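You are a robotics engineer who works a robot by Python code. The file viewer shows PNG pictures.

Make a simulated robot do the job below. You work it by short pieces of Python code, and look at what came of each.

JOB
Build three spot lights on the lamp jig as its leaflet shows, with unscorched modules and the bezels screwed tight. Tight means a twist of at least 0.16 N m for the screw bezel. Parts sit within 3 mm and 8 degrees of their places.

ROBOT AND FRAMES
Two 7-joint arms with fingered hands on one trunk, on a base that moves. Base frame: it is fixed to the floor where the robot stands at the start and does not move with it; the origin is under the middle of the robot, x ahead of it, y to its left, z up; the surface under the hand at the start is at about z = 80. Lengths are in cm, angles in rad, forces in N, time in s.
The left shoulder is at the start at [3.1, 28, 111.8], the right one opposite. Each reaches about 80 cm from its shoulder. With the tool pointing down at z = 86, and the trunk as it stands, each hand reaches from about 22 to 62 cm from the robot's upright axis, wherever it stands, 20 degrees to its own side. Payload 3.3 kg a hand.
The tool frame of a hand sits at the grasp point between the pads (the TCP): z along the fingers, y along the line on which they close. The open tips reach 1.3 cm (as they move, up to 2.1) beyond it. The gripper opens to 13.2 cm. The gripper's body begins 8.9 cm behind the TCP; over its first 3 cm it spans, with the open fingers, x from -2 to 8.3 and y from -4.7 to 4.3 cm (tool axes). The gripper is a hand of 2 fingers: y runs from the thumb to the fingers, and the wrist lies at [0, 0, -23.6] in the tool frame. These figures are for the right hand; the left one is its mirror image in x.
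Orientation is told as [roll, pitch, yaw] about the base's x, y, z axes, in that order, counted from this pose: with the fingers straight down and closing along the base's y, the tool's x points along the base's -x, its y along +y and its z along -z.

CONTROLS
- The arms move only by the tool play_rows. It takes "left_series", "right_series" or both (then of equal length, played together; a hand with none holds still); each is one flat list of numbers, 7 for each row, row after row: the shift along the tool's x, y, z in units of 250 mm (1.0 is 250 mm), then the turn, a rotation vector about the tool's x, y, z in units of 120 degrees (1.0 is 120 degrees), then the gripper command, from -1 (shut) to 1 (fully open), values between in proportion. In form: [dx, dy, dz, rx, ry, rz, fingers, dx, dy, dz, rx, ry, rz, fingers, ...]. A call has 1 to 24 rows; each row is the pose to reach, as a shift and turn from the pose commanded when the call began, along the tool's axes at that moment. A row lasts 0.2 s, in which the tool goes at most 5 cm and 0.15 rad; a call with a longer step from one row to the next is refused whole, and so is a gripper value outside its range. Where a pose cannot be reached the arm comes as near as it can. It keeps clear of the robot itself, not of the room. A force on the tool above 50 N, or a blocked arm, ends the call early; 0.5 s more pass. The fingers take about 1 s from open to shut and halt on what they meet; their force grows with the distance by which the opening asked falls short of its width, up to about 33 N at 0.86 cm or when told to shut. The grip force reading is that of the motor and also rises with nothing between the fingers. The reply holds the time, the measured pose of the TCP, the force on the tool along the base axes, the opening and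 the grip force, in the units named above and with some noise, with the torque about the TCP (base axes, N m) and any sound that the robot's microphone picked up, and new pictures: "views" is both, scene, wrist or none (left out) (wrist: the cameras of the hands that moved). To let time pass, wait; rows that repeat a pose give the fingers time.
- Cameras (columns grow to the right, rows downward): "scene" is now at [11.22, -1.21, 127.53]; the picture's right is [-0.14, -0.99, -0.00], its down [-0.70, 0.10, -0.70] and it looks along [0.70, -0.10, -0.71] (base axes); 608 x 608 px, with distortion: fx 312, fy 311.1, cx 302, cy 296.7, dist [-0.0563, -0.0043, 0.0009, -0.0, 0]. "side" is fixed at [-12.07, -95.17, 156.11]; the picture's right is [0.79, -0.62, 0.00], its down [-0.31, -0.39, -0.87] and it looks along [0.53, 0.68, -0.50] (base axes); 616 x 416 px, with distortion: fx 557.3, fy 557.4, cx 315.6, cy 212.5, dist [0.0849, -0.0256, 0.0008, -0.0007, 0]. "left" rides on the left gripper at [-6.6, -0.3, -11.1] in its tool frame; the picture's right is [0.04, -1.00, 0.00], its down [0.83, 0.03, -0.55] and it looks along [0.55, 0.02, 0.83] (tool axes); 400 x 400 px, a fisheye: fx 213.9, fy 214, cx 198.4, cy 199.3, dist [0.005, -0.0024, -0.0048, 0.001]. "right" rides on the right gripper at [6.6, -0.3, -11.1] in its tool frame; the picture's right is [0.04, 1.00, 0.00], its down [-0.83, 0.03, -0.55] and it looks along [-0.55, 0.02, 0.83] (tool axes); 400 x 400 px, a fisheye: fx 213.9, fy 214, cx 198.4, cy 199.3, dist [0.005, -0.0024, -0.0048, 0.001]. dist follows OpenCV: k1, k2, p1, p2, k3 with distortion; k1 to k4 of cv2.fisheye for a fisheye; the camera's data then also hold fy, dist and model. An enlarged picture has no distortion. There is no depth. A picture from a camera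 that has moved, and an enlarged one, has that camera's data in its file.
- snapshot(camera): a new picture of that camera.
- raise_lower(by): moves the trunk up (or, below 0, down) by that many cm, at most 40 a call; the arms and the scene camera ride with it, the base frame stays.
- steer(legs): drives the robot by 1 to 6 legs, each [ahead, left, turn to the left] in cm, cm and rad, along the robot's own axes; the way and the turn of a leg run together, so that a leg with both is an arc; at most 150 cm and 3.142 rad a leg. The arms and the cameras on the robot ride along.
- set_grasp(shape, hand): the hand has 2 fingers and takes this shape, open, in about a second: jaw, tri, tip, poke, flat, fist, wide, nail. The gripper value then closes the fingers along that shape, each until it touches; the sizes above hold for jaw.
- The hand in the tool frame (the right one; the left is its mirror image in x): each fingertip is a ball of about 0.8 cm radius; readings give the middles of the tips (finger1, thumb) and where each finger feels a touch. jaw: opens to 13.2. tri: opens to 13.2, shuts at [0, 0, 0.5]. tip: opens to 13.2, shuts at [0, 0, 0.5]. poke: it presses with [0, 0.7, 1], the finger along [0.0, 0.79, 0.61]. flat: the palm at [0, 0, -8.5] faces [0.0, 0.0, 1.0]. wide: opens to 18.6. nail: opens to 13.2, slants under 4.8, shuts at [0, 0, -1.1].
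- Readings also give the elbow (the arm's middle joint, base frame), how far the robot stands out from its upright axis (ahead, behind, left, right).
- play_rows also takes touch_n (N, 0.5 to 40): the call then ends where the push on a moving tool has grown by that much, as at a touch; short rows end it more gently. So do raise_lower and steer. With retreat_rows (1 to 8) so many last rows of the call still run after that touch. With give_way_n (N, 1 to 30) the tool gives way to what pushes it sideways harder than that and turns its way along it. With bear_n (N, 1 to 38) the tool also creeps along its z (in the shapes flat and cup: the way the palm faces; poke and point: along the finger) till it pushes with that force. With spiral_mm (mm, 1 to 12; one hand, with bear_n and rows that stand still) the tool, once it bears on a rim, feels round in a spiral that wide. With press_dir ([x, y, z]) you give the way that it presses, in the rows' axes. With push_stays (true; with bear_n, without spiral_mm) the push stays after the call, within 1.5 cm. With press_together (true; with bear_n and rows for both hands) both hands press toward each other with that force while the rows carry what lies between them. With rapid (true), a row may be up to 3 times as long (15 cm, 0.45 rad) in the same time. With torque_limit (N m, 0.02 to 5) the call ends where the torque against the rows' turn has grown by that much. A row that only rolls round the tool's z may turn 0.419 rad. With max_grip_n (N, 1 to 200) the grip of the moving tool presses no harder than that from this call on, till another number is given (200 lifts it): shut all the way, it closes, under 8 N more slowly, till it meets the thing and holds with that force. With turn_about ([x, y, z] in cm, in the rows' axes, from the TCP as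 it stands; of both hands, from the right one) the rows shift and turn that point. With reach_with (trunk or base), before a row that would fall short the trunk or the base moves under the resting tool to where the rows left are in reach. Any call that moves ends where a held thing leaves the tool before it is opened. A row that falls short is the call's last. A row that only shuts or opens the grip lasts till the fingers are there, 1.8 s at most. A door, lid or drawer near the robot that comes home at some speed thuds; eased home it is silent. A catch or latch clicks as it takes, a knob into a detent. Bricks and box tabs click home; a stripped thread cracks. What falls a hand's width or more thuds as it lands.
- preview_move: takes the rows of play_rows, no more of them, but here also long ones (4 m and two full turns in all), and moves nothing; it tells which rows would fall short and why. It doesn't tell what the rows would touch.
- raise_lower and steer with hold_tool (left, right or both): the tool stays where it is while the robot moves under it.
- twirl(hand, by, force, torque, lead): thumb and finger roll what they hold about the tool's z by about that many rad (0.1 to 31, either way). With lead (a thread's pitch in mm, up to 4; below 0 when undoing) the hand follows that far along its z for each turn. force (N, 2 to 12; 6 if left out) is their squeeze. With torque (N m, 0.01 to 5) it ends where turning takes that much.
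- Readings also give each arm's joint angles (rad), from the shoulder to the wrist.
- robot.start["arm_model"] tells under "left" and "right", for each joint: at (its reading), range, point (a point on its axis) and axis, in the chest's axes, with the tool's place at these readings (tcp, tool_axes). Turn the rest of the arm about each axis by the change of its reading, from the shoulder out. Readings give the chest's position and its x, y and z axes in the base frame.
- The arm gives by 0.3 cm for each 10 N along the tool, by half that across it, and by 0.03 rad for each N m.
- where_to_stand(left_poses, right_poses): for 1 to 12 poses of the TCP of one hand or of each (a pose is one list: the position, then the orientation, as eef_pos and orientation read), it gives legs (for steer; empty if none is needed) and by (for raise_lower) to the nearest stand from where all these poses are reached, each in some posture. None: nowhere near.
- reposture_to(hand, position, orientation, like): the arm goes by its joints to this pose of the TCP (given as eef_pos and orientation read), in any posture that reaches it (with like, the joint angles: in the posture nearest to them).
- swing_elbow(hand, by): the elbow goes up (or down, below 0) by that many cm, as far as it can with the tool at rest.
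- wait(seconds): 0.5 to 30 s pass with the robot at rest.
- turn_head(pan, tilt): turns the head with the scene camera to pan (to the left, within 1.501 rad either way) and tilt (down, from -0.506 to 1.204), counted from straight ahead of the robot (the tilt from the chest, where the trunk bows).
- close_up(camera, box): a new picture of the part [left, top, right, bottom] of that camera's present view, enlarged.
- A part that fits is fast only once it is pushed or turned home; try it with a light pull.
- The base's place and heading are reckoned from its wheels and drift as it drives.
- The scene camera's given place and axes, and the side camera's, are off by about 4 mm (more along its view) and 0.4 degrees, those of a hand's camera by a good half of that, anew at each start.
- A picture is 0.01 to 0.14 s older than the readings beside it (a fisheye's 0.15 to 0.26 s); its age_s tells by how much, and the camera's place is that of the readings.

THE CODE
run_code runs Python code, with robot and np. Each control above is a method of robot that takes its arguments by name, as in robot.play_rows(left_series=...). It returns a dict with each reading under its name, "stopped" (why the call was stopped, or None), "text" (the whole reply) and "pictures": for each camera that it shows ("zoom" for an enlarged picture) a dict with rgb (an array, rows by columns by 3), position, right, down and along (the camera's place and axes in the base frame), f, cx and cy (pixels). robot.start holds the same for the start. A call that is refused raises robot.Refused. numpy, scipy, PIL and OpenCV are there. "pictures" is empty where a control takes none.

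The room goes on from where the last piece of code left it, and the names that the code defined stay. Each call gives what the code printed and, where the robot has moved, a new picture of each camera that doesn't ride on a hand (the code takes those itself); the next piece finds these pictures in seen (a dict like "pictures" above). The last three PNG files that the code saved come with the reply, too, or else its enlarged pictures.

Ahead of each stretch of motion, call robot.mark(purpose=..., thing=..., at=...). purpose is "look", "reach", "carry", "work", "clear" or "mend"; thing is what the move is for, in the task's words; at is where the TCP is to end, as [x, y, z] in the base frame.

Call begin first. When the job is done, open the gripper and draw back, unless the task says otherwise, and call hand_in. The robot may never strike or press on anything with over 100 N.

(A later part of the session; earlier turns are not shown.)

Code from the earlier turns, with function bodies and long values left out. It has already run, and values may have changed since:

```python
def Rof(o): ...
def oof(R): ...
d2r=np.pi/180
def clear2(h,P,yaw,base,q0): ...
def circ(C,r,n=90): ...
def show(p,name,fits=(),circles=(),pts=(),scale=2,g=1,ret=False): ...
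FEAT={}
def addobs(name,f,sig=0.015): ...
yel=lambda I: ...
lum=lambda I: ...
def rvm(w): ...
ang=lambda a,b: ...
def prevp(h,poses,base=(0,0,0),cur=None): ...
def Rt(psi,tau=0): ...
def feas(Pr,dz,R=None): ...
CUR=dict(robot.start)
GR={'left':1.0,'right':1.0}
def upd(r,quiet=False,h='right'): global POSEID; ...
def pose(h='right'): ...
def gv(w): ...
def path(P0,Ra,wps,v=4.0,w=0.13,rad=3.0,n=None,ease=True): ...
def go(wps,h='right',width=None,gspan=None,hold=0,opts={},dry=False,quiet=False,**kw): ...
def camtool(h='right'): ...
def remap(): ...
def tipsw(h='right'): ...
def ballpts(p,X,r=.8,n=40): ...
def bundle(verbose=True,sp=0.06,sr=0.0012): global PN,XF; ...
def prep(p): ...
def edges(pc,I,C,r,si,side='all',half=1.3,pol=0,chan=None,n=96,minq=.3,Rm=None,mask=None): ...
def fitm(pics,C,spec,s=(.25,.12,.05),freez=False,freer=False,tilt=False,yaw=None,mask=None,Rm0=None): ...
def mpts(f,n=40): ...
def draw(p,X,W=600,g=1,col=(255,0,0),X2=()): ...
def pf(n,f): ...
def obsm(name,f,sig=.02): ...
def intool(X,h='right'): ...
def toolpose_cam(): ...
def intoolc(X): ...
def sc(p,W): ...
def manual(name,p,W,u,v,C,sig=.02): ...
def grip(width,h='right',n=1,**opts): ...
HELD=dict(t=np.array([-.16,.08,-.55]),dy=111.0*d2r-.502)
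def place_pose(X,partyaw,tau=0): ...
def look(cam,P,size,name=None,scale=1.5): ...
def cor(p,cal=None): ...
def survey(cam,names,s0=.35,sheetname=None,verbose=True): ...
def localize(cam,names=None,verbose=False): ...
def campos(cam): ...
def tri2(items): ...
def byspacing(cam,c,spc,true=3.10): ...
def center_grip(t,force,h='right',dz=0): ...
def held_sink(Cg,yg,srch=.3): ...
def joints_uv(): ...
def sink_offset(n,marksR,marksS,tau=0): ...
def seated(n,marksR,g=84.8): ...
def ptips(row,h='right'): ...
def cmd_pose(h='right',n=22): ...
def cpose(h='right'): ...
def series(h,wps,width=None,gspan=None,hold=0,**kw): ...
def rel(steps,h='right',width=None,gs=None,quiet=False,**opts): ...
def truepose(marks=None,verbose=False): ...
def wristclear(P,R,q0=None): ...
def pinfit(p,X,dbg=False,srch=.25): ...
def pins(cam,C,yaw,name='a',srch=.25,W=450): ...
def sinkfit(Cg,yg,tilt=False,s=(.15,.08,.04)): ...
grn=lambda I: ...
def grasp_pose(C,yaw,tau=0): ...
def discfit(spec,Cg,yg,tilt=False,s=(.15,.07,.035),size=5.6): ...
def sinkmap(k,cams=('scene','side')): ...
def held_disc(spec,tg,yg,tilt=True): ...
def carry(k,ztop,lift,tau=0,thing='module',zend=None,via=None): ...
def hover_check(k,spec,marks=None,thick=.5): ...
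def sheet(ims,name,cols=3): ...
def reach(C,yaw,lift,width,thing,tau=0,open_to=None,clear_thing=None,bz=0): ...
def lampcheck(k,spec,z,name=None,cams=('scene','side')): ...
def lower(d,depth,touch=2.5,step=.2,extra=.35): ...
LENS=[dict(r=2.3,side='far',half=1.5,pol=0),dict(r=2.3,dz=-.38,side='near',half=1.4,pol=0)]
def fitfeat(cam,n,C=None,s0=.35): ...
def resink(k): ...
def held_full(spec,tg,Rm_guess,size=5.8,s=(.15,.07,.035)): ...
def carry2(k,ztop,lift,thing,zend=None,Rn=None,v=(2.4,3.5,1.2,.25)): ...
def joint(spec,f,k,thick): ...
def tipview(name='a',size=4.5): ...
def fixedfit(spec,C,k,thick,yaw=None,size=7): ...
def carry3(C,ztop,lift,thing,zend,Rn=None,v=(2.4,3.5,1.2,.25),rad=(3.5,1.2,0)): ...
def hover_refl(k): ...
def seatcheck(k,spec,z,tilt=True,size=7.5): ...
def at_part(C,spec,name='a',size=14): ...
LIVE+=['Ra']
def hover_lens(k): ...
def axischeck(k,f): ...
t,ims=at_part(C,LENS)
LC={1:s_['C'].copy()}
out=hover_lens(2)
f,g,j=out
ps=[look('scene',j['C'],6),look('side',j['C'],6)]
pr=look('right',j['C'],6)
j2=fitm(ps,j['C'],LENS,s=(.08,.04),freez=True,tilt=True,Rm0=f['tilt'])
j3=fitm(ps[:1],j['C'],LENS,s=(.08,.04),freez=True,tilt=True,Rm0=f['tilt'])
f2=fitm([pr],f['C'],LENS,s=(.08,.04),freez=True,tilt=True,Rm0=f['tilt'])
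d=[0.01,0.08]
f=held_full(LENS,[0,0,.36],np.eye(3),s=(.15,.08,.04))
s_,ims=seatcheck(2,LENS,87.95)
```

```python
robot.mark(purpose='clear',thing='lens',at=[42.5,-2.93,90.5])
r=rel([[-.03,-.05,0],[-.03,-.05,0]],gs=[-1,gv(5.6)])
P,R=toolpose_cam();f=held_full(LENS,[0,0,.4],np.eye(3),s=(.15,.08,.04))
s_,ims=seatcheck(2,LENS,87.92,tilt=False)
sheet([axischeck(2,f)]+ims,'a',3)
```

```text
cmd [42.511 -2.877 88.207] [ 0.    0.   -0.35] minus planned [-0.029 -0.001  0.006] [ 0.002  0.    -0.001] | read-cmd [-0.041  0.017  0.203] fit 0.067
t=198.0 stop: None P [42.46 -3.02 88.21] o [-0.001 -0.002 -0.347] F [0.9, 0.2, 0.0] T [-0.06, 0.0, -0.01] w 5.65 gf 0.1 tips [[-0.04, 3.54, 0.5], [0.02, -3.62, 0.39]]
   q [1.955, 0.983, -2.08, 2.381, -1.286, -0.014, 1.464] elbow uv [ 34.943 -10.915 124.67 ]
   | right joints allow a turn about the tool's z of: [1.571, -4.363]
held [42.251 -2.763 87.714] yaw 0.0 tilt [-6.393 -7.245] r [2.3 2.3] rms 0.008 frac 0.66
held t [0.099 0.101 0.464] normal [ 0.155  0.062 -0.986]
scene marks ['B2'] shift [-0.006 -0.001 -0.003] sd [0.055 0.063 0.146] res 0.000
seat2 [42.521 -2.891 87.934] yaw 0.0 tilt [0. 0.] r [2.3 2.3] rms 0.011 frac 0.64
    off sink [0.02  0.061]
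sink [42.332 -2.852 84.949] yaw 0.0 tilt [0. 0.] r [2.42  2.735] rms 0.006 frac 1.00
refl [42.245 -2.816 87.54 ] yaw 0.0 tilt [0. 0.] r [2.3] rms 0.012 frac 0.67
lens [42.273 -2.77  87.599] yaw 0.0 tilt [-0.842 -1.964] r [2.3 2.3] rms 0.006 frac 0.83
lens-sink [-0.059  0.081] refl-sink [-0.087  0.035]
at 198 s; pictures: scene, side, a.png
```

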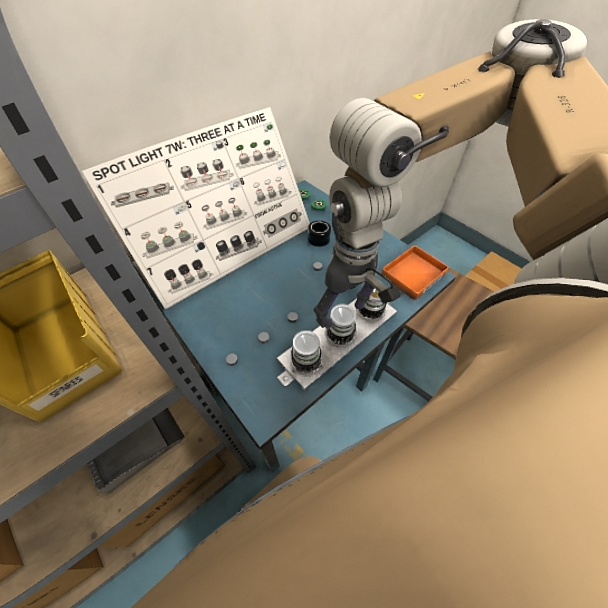

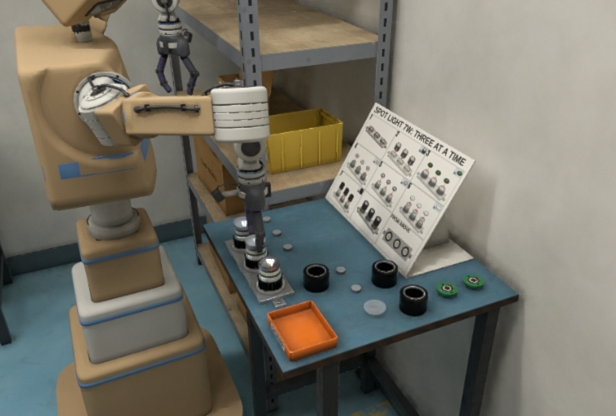

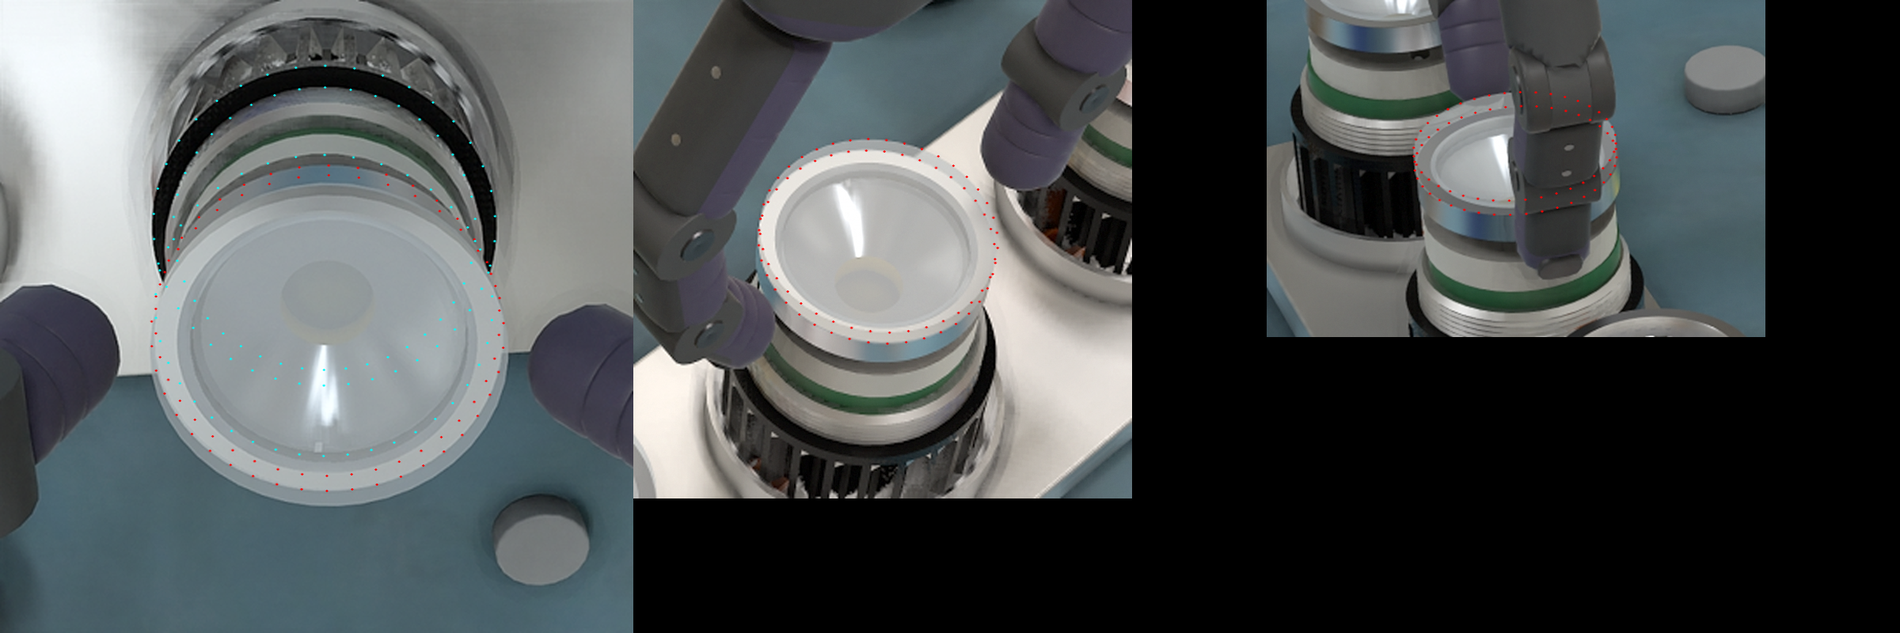

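```python
LIVE.remove('Rb')
C=FEAT['L3'].copy()
P,R=cpose();Pg,Rg=grasp_pose(C-[0,0,.22],-20*d2r)
robot.mark(purpose='reach',thing='lens',at=[float(x) for x in Pg])
go([(np.r_[P[:2],90.5],R),(np.r_[Pg[:2],90.5],Rg),(Pg+[0,0,.7],Rg),(Pg,Rg)],v=[2.0,3.5,2,.35],rad=[1.5,3.5,0])
t,ims=at_part(C,LENS)
s_,im2=seatcheck(2,LENS,87.92,tilt=False);LC[2]=s_['C'].copy()
sheet(ims+im2,'a',3)
```

```text
cmd [42.515 -2.922 88.225] [ 0.003 -0.002 -0.348] minus planned [0.034 0.006 0.018] [ 0.002 -0.003  0.002] | read-cmd [-0.055 -0.098 -0.015] fit 0.060
t=202.3 stop: None P [ 53.07 -31.47  81.99] o [-0.002  0.006 -0.348] F [-0.6, 0.0, 0.6] T [0.04, 0.0, 0.0] w 5.65 gf 0.0 tips [[0.0, 3.54, 0.64], [0.02, -3.81, 0.36]]
   q [1.564, 0.67, -2.47, 0.475, -1.007, 0.768, 0.169] elbow uv [ 41.176  -4.803 116.6  ]
   | right joints allow a turn about the tool's z of: [2.967, -3.316]
right marks ['B3'] shift [ 0.027  0.072 -0.006] sd [0.023 0.066 0.135] res 0.001
   cmd [ 53.028 -31.442  81.962] [-0.001  0.    -0.35 ] minus planned [-0.037 -0.023  0.047] [-0.001  0.001 -0.001] | read-cmd [ 0.042 -0.028  0.028] fit 0.060
   true [ 52.892 -31.419  81.99 ] true-cmd [-0.136  0.022  0.028] rot [0.    0.003 0.002]
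disc [ 52.888 -31.305  81.793] yaw 0.0 tilt [0. 0.] r [2.3 2.3] rms 0.004 frac 1.00
in tool [0.042 0.107 0.197] | by cmd [-0.027  0.035  0.327]
scene marks ['B1', 'B2', 'L3', 'Rc'] shift [-0.007  0.017 -0.005] sd [0.045 0.041 0.073] res 0.004
seat2 [42.525 -2.887 87.927] yaw 0.0 tilt [0. 0.] r [2.3 2.3] rms 0.009 frac 0.73
    off sink [0.024 0.065]
at 202 s; pictures: scene, side, a.png
```

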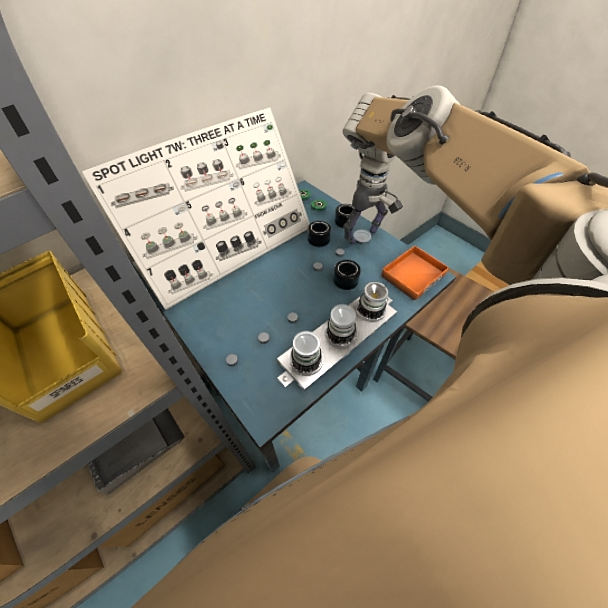

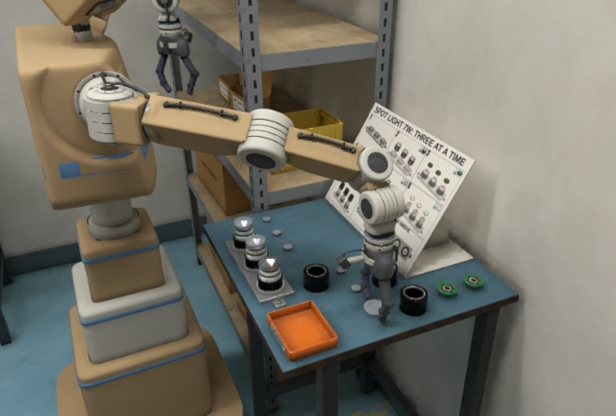

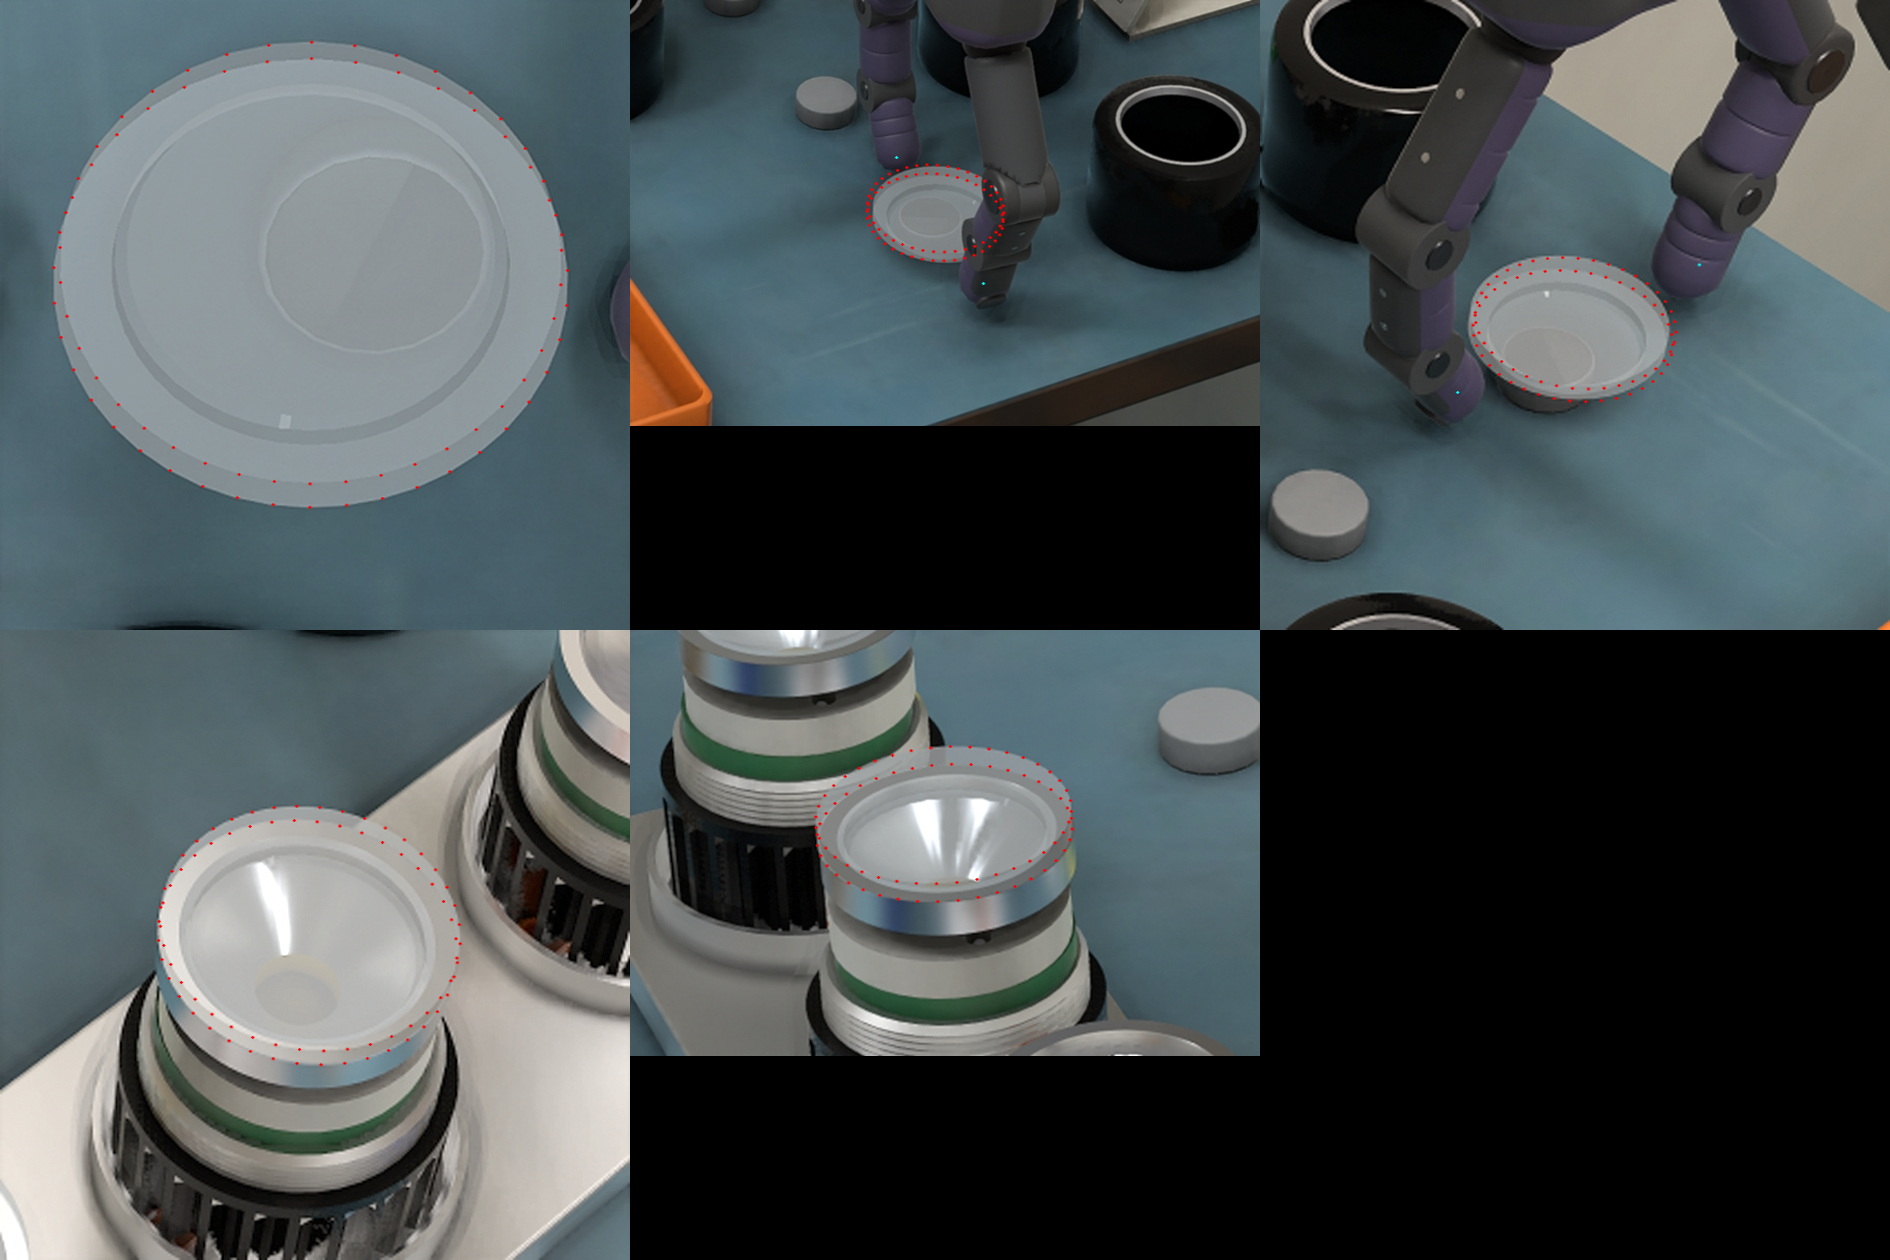

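```python
P,R=cpose();w=R@np.array([0,.11,0]);w[2]=-.04
rel([w,w],gs=[GR['right'],-1.],max_grip_n=6);LIVE.remove('L3')
f=held_full(LENS,[0,0.05,.24],np.eye(3))
sheet([draw(f['pics'][0],mpts(f),630,.8),draw(look('scene',C,7),[],630),draw(look('side',C,7),[],630)],'a')
```

```text
t=203.7 stop: None P [ 53.09 -31.31  81.95] o [-0.001  0.006 -0.347] F [0.1, -0.5, 0.0] T [0.02, 0.04, -0.02] w 4.22 gf 6.0 tips [[0.0, 2.93, 0.48], [-0.04, -2.93, 0.5]]
   q [1.564, 0.672, -2.464, 0.48, -1.009, 0.761, 0.168] elbow uv [ 41.082  -4.97  116.65 ]
   | right_touch: [[0.09, 2.37, 0.51], [-0.14, -2.24, 0.52]]
   | right joints allow a turn about the tool's z of: [2.967, -3.316]
held [ 53.037 -31.409  81.677] yaw 0.0 tilt [0.088 0.032] r [2.3 2.3] rms 0.005 frac 0.97
held t [-0.075  0.092  0.227] normal [ 0.003 -0.003 -1.   ]
at 204 s; pictures: scene, side, a.png
```

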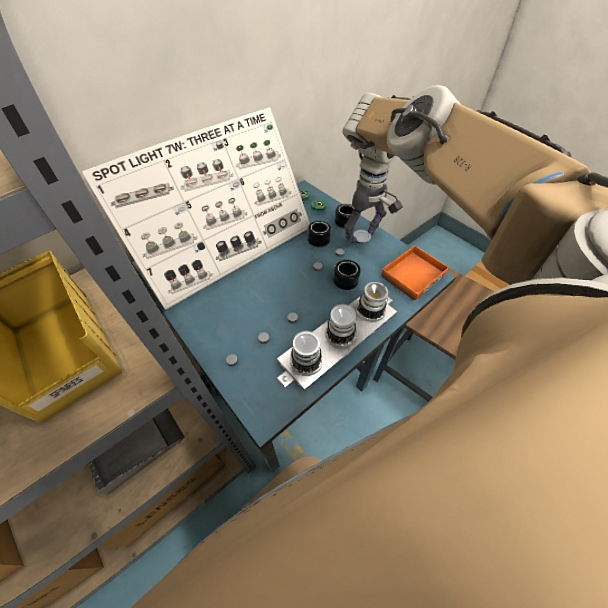

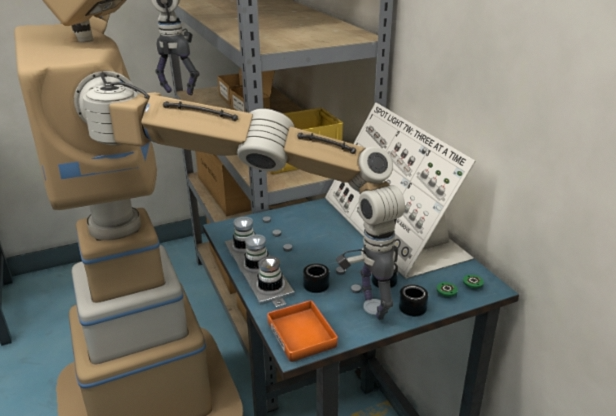

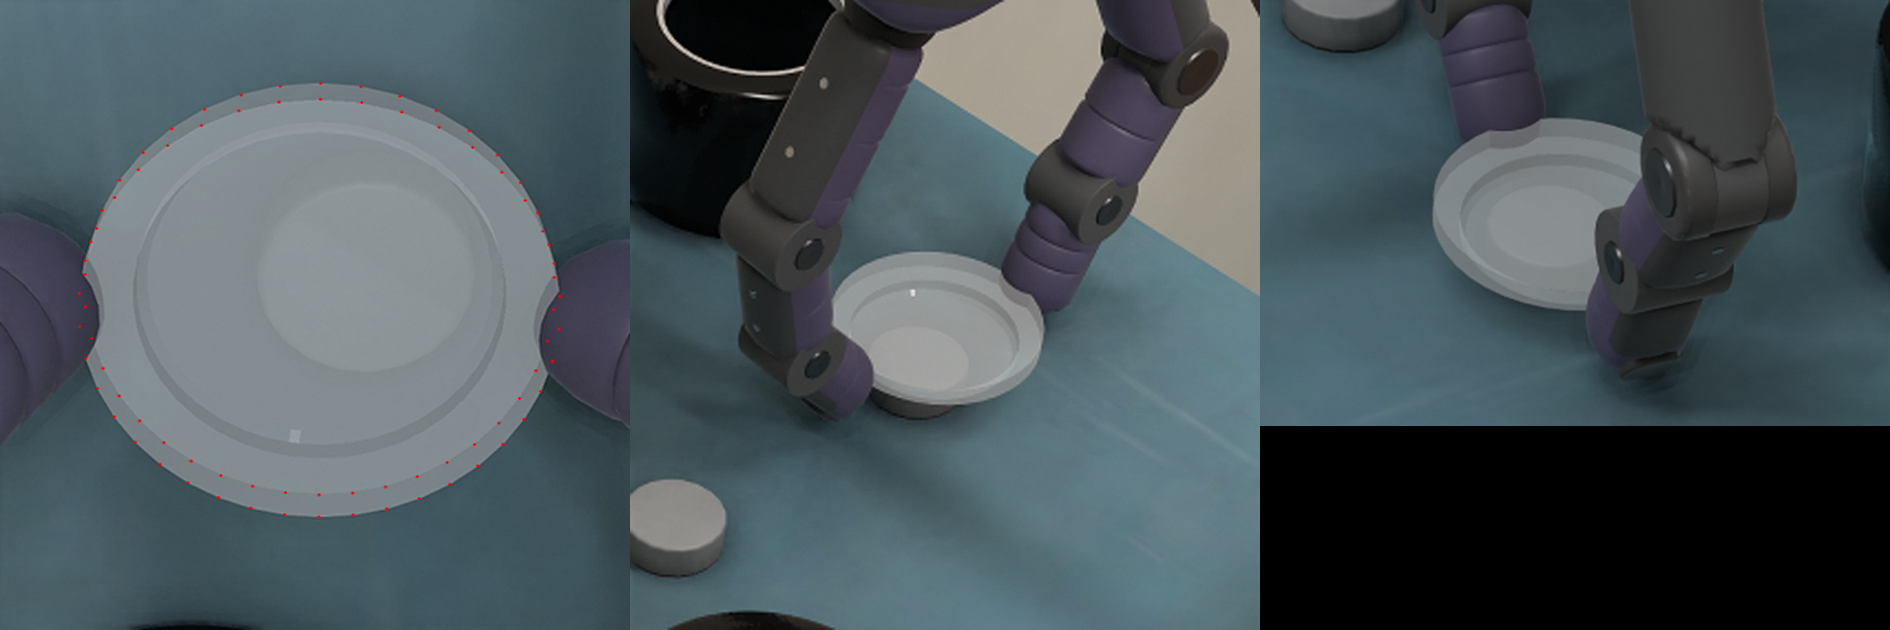

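```python
r=carry3([40.30,-11.71],88.6,90.3,'lens',88.15)
out=hover_lens(3)
```

```text
cmd [ 53.041 -31.328  81.89 ] [-0.002  0.001 -0.35 ] minus planned [-0.024  0.011 -0.032] [-0.001  0.001  0.001] | read-cmd [0.049 0.018 0.06 ] fit 0.055
t=207.5 stop: None P [ 40.26 -11.74  88.86] o [-0.001  0.006 -0.347] F [-0.8, -0.3, -0.7] T [0.0, 0.0, 0.01] w 4.17 gf 5.7 tips [[0.0, 2.93, 0.48], [-0.04, -2.75, 0.45]]
   q [2.023, 1.297, -2.101, 2.225, -1.412, 0.019, 1.019] elbow uv [ 27.184 -15.366 122.99 ]
   | right_touch: [[0.05, 2.36, 0.43], [-0.1, -2.25, 0.51]]
   | right joints allow a turn about the tool's z of: [1.92, -4.014]
right marks ['B1', 'B2'] shift [-0.07   0.174  0.031] sd [0.023 0.028 0.068] res 0.005
   cmd [ 40.212 -11.808  88.774] [-0.002  0.    -0.35 ] minus planned [ 0.014 -0.018 -0.003] [-0. -0.  0.] | read-cmd [0.048 0.068 0.086] fit 0.056
   true [ 40.113 -11.74   88.826] true-cmd [-0.099  0.068  0.052] rot [0.001 0.003 0.002]
disc [ 40.198 -11.657  88.605] yaw 0.0 tilt [-0.418  0.328] r [2.3 2.3] rms 0.007 frac 0.81
refl [ 40.33  -11.708  87.541] yaw 0.0 tilt [0. 0.] r [2.3 2.3] rms 0.006 frac 0.69
sink [ 40.368 -11.694  84.956] yaw 0.0 tilt [0. 0.] r [2.42  2.735] rms 0.006 frac 1.00
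in tool [-0.053  0.108  0.22 ] | refl-part [ 0.135 -0.046] sink-part [ 0.173 -0.031] gap 0.32
scene marks ['B1', 'B2', 'B3'] shift [-0.005  0.006 -0.002] sd [0.049 0.046 0.09 ] res 0.002
fixed [ 40.294 -11.709  88.572] yaw 0.0 tilt [-0.418  0.328] r [2.3 2.3] rms 0.009 frac 0.56
fixed: refl-part [-0.005  0.007] sink-part [0.038 0.003] gap 0.29
at 208 s; pictures: scene, side, a.png
```

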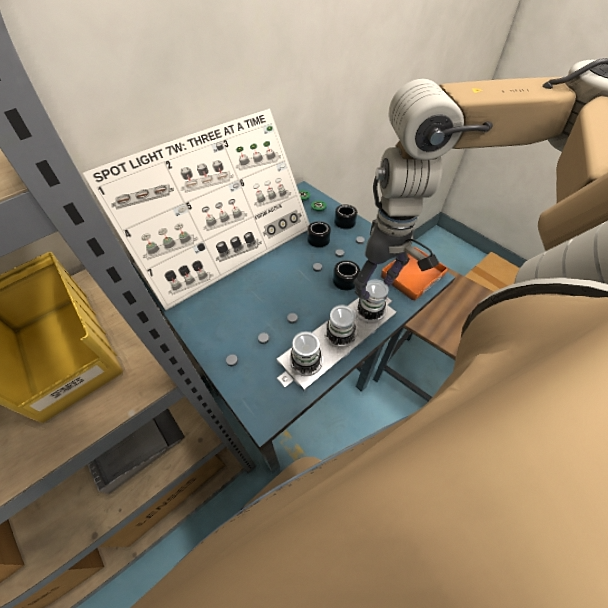

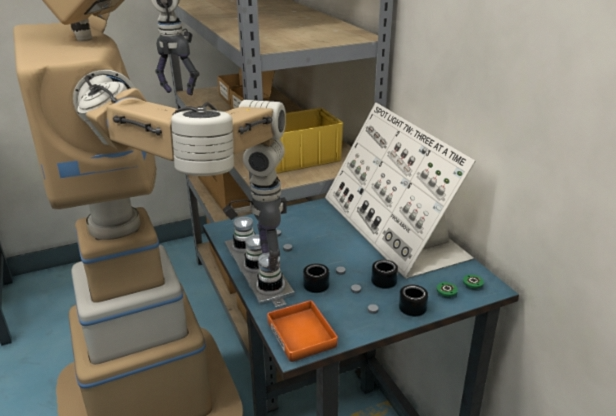

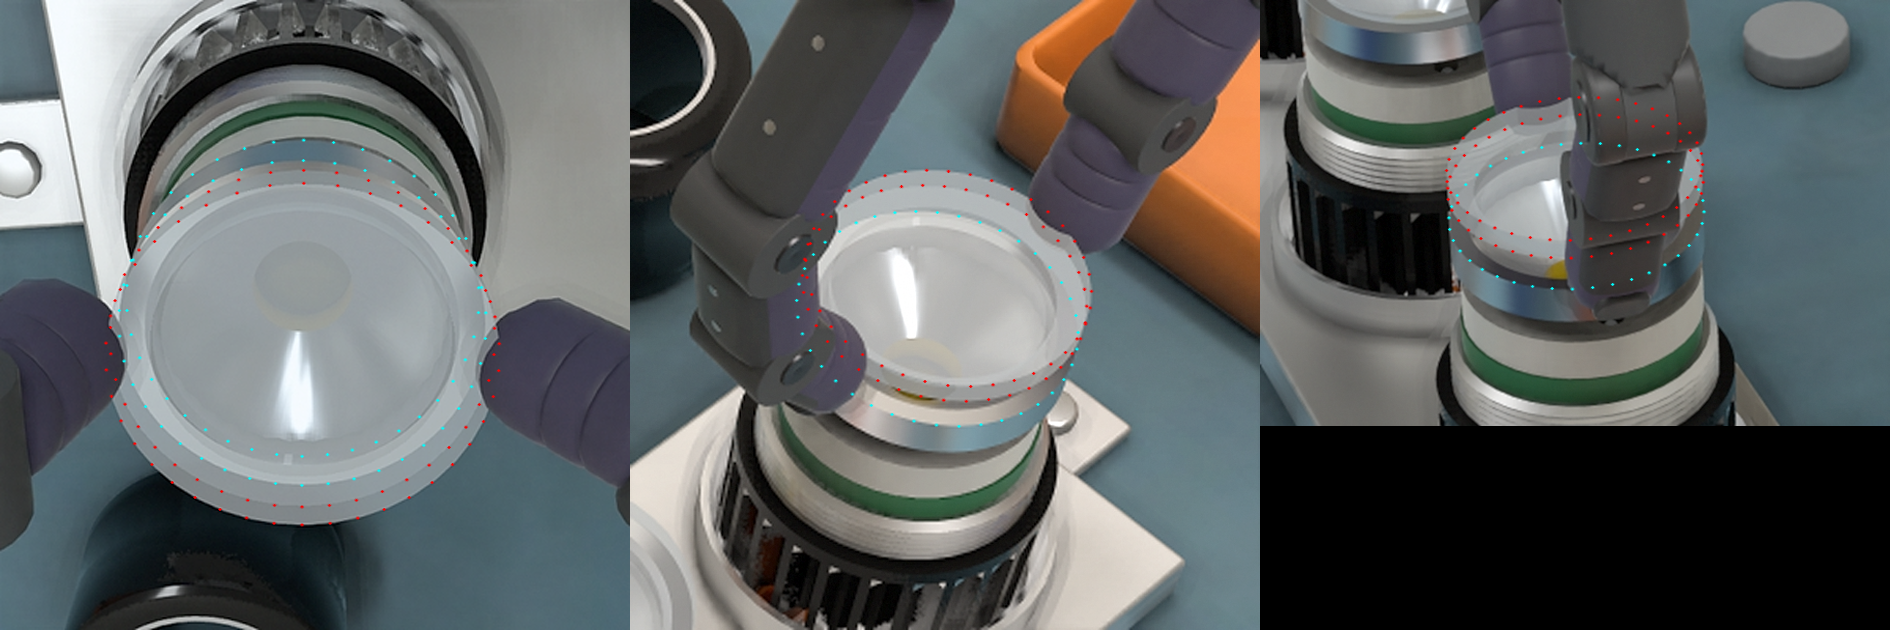

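```python
r=lower([-0.01,0.01],.62,touch=3.2,step=.16,extra=.1)
P,R=toolpose_cam();f=held_full(LENS,HELD['t'],R@HELD['Q'],s=(.08,.04))
LIVE.remove('Rc')
s_,ims=seatcheck(3,LENS,87.98,tilt=False)
sheet([axischeck(3,f)]+ims,'a',3)
```

```text
t=208.9 stop: None P [ 40.13 -11.72  88.18] o [-0.001  0.006 -0.347] F [0.1, 0.0, 0.8] T [0.02, 0.0, 0.01] w 4.17 gf 6.3 tips [[0.0, 2.93, 0.48], [-0.04, -2.75, 0.45]]
   q [2.0, 1.297, -2.108, 2.22, -1.395, 0.0, 1.012] elbow uv [ 27.286 -15.578 122.41 ]
   | right_touch: [[0.14, 2.44, 0.48], [-0.03, -2.21, 0.46]]
   | right joints allow a turn about the tool's z of: [1.92, -4.014]
held [ 40.111 -11.714  87.953] yaw 0.0 tilt [-0.397  0.115] r [2.3 2.3] rms 0.004 frac 0.83
held t [-0.062  0.104  0.245] normal [ 0.004  0.005 -1.   ]
scene marks ['B1', 'B2', 'B3'] shift [ 0.     0.004 -0.007] sd [0.049 0.046 0.09 ] res 0.002
seat3 [ 40.233 -11.735  87.931] yaw 0.0 tilt [0. 0.] r [2.3 2.3] rms 0.011 frac 0.51
    off sink [-0.095 -0.023]
sink [ 40.162 -11.705  84.956] yaw 0.0 tilt [0. 0.] r [2.42  2.735] rms 0.006 frac 1.00
refl [ 40.093 -11.678  87.54 ] yaw 0.0 tilt [0. 0.] r [2.3] rms 0.012 frac 0.76
lens [ 40.11  -11.718  87.943] yaw 0.0 tilt [-0.466  0.133] r [2.3 2.3] rms 0.005 frac 0.89
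lens-sink [-0.052 -0.012] refl-sink [-0.069  0.028]
at 209 s; pictures: scene, side, a.png
```

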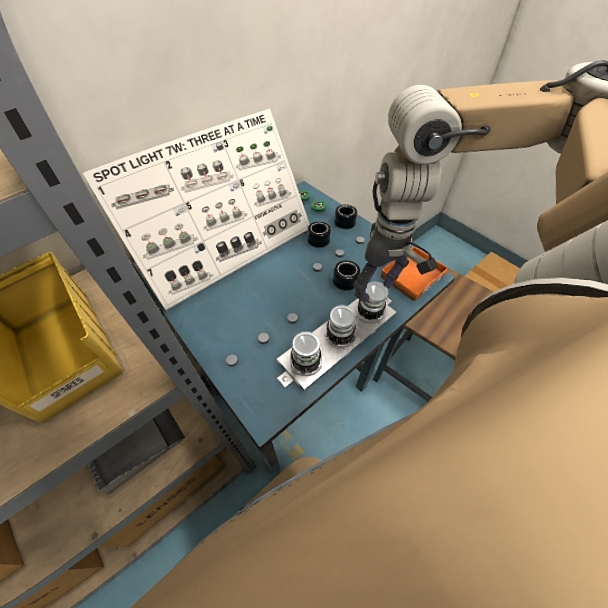

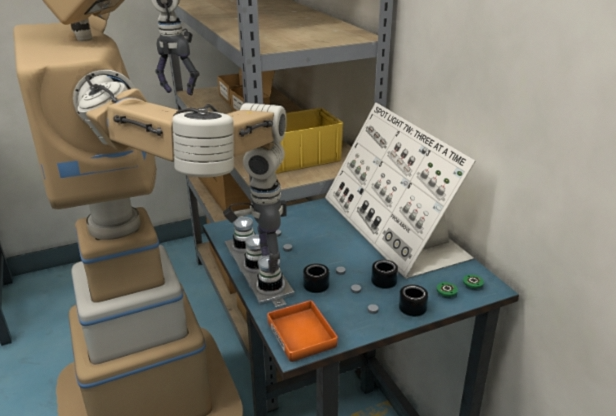

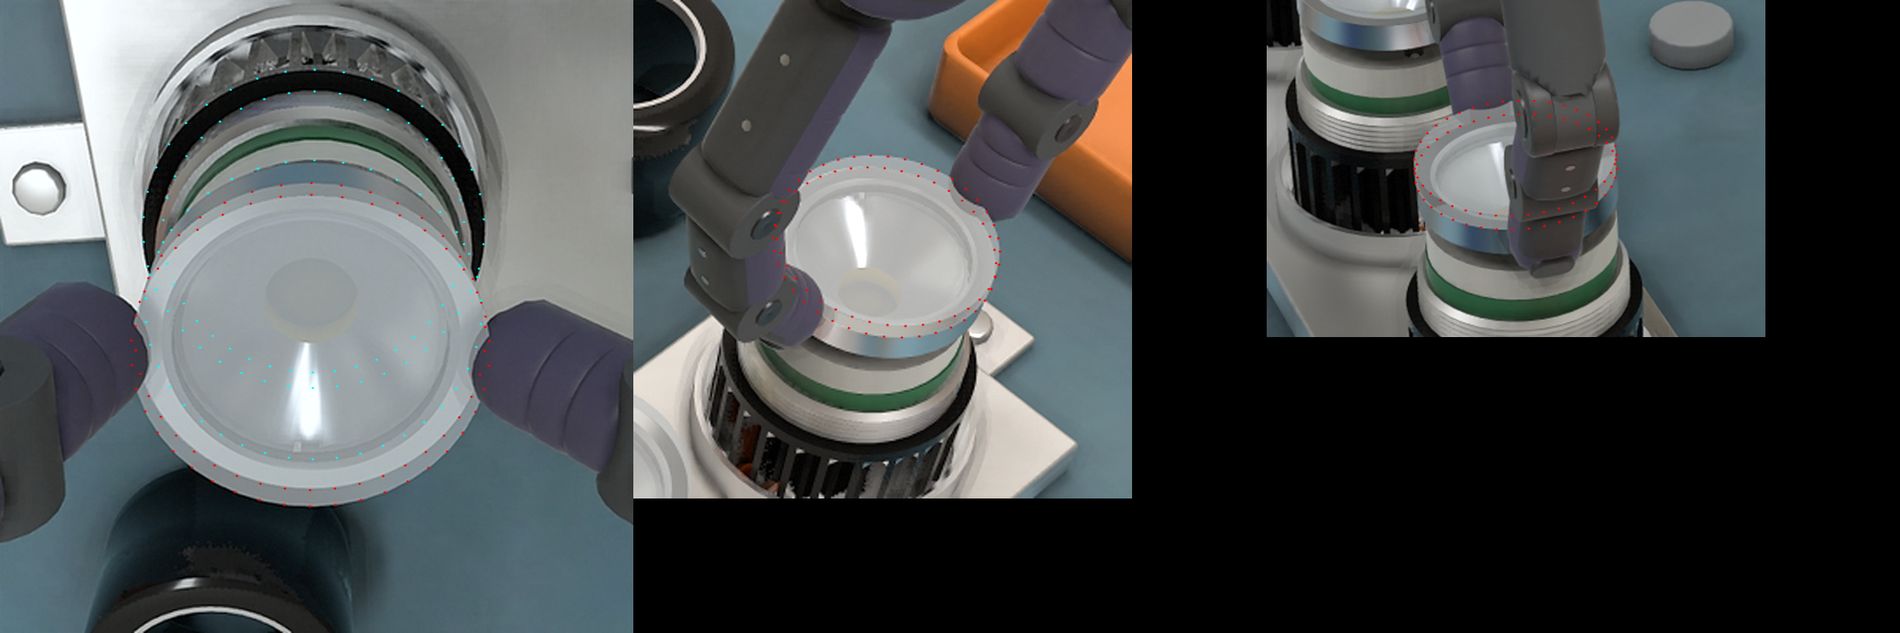

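```python
P,R=cpose();y0=oof(R)[2]
C=FEAT['B1'].copy();Pg,Rg=grasp_pose(C-[0,0,.9],1.9)
robot.mark(purpose='clear',thing='lens',at=[float(P[0]),float(P[1]),90.5])
r=rel([[.06,.015,0],[.06,.015,0]],gs=[-1,gv(5.6)])
P,R=cpose()
robot.mark(purpose='reach',thing='bezel',at=[float(x) for x in Pg])
go([(np.r_[P[:2],90.6],Rof([0,0,y0+.1])),(np.r_[Pg[:2],90.6],Rof([0,0,1.55])),(Pg+[0,0,1.3],Rg),(Pg,Rg)],v=[1.6,3.5,2,.5],w=.145,rad=[1.2,3.0,0],width=6.9,gspan=(1,1.5))
tp=truepose(LIVE);Ptr,Rtr=tp if tp is not None else toolpose_cam()
s_,im2=seatcheck(3,LENS,87.92,tilt=False);LC[3]=s_['C'].copy()
X=np.r_[circ(C,2.19,40),circ(C-[0,0,4.0],2.92,40)]
sheet([draw(look('right',C-[0,0,1.5],9),X,900,.5),draw(look('side',C-[0,0,1.5],9),X,900,.5)],'a',2)
sheet(im2+[draw(look('scene',C-[0,0,1.5],12),X,630,.5)],'b',3)
```

```text
cmd [ 40.205 -11.804  88.143] [-0.003  0.001 -0.35 ] minus planned [ 0.003 -0.006  0.009] [-0.     0.001 -0.   ] | read-cmd [-0.075  0.084  0.037] fit 0.056
t=210.0 stop: None P [ 40.28 -11.77  88.29] o [-0.001  0.006 -0.347] F [0.8, 0.5, 0.4] T [0.01, 0.0, -0.03] w 5.56 gf 0.1 tips [[-0.01, 3.59, 0.54], [0.02, -3.66, 0.51]]
   q [2.002, 1.293, -2.107, 2.218, -1.393, 0.002, 1.014] elbow uv [ 27.433 -15.676 122.82 ]
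   | right joints allow a turn about the tool's z of: [1.92, -4.014]
   cmd [ 40.26  -11.795  88.122] [-0.002 -0.001 -0.349] minus planned [-0.004 -0.006 -0.021] [-0.    -0.002  0.001] | read-cmd [0.02  0.025 0.168] fit 0.059
t=214.4 stop: None P [ 49.26 -16.68  83.77] o [0.001 0.002 1.895] F [0.7, -1.1, 0.8] T [-0.01, -0.01, 0.0] w 6.86 gf 0.2 tips [[-0.05, 4.18, 0.52], [-0.03, -4.37, 0.46]]
   q [1.862, 1.025, -2.204, 1.669, -1.155, 0.094, -1.504] elbow uv [ 34.485 -11.97  122.75 ]
   | right joints allow a turn about the tool's z of: [4.538, -1.571]
right marks ['B1'] shift [0.04  0.074 0.034] sd [0.017 0.018 0.15 ] res 0.001
   cmd [ 49.203 -16.698  83.697] [-0.001 -0.001  1.897] minus planned [-0.013 -0.002 -0.007] [ 0.001 -0.001 -0.003] | read-cmd [0.057 0.018 0.073] fit 0.072
   true [ 49.223 -16.572  83.821] true-cmd [0.02  0.126 0.124] rot [-0.     0.001  0.001]
scene marks ['B1', 'B2'] shift [ 0.005 -0.003 -0.007] sd [0.051 0.048 0.102] res 0.001
seat3 [ 40.31  -11.709  87.927] yaw 0.0 tilt [0. 0.] r [2.3 2.3] rms 0.012 frac 0.81
    off sink [-0.018  0.003]
at 214 s; pictures: scene, side, a.png, b.png
```

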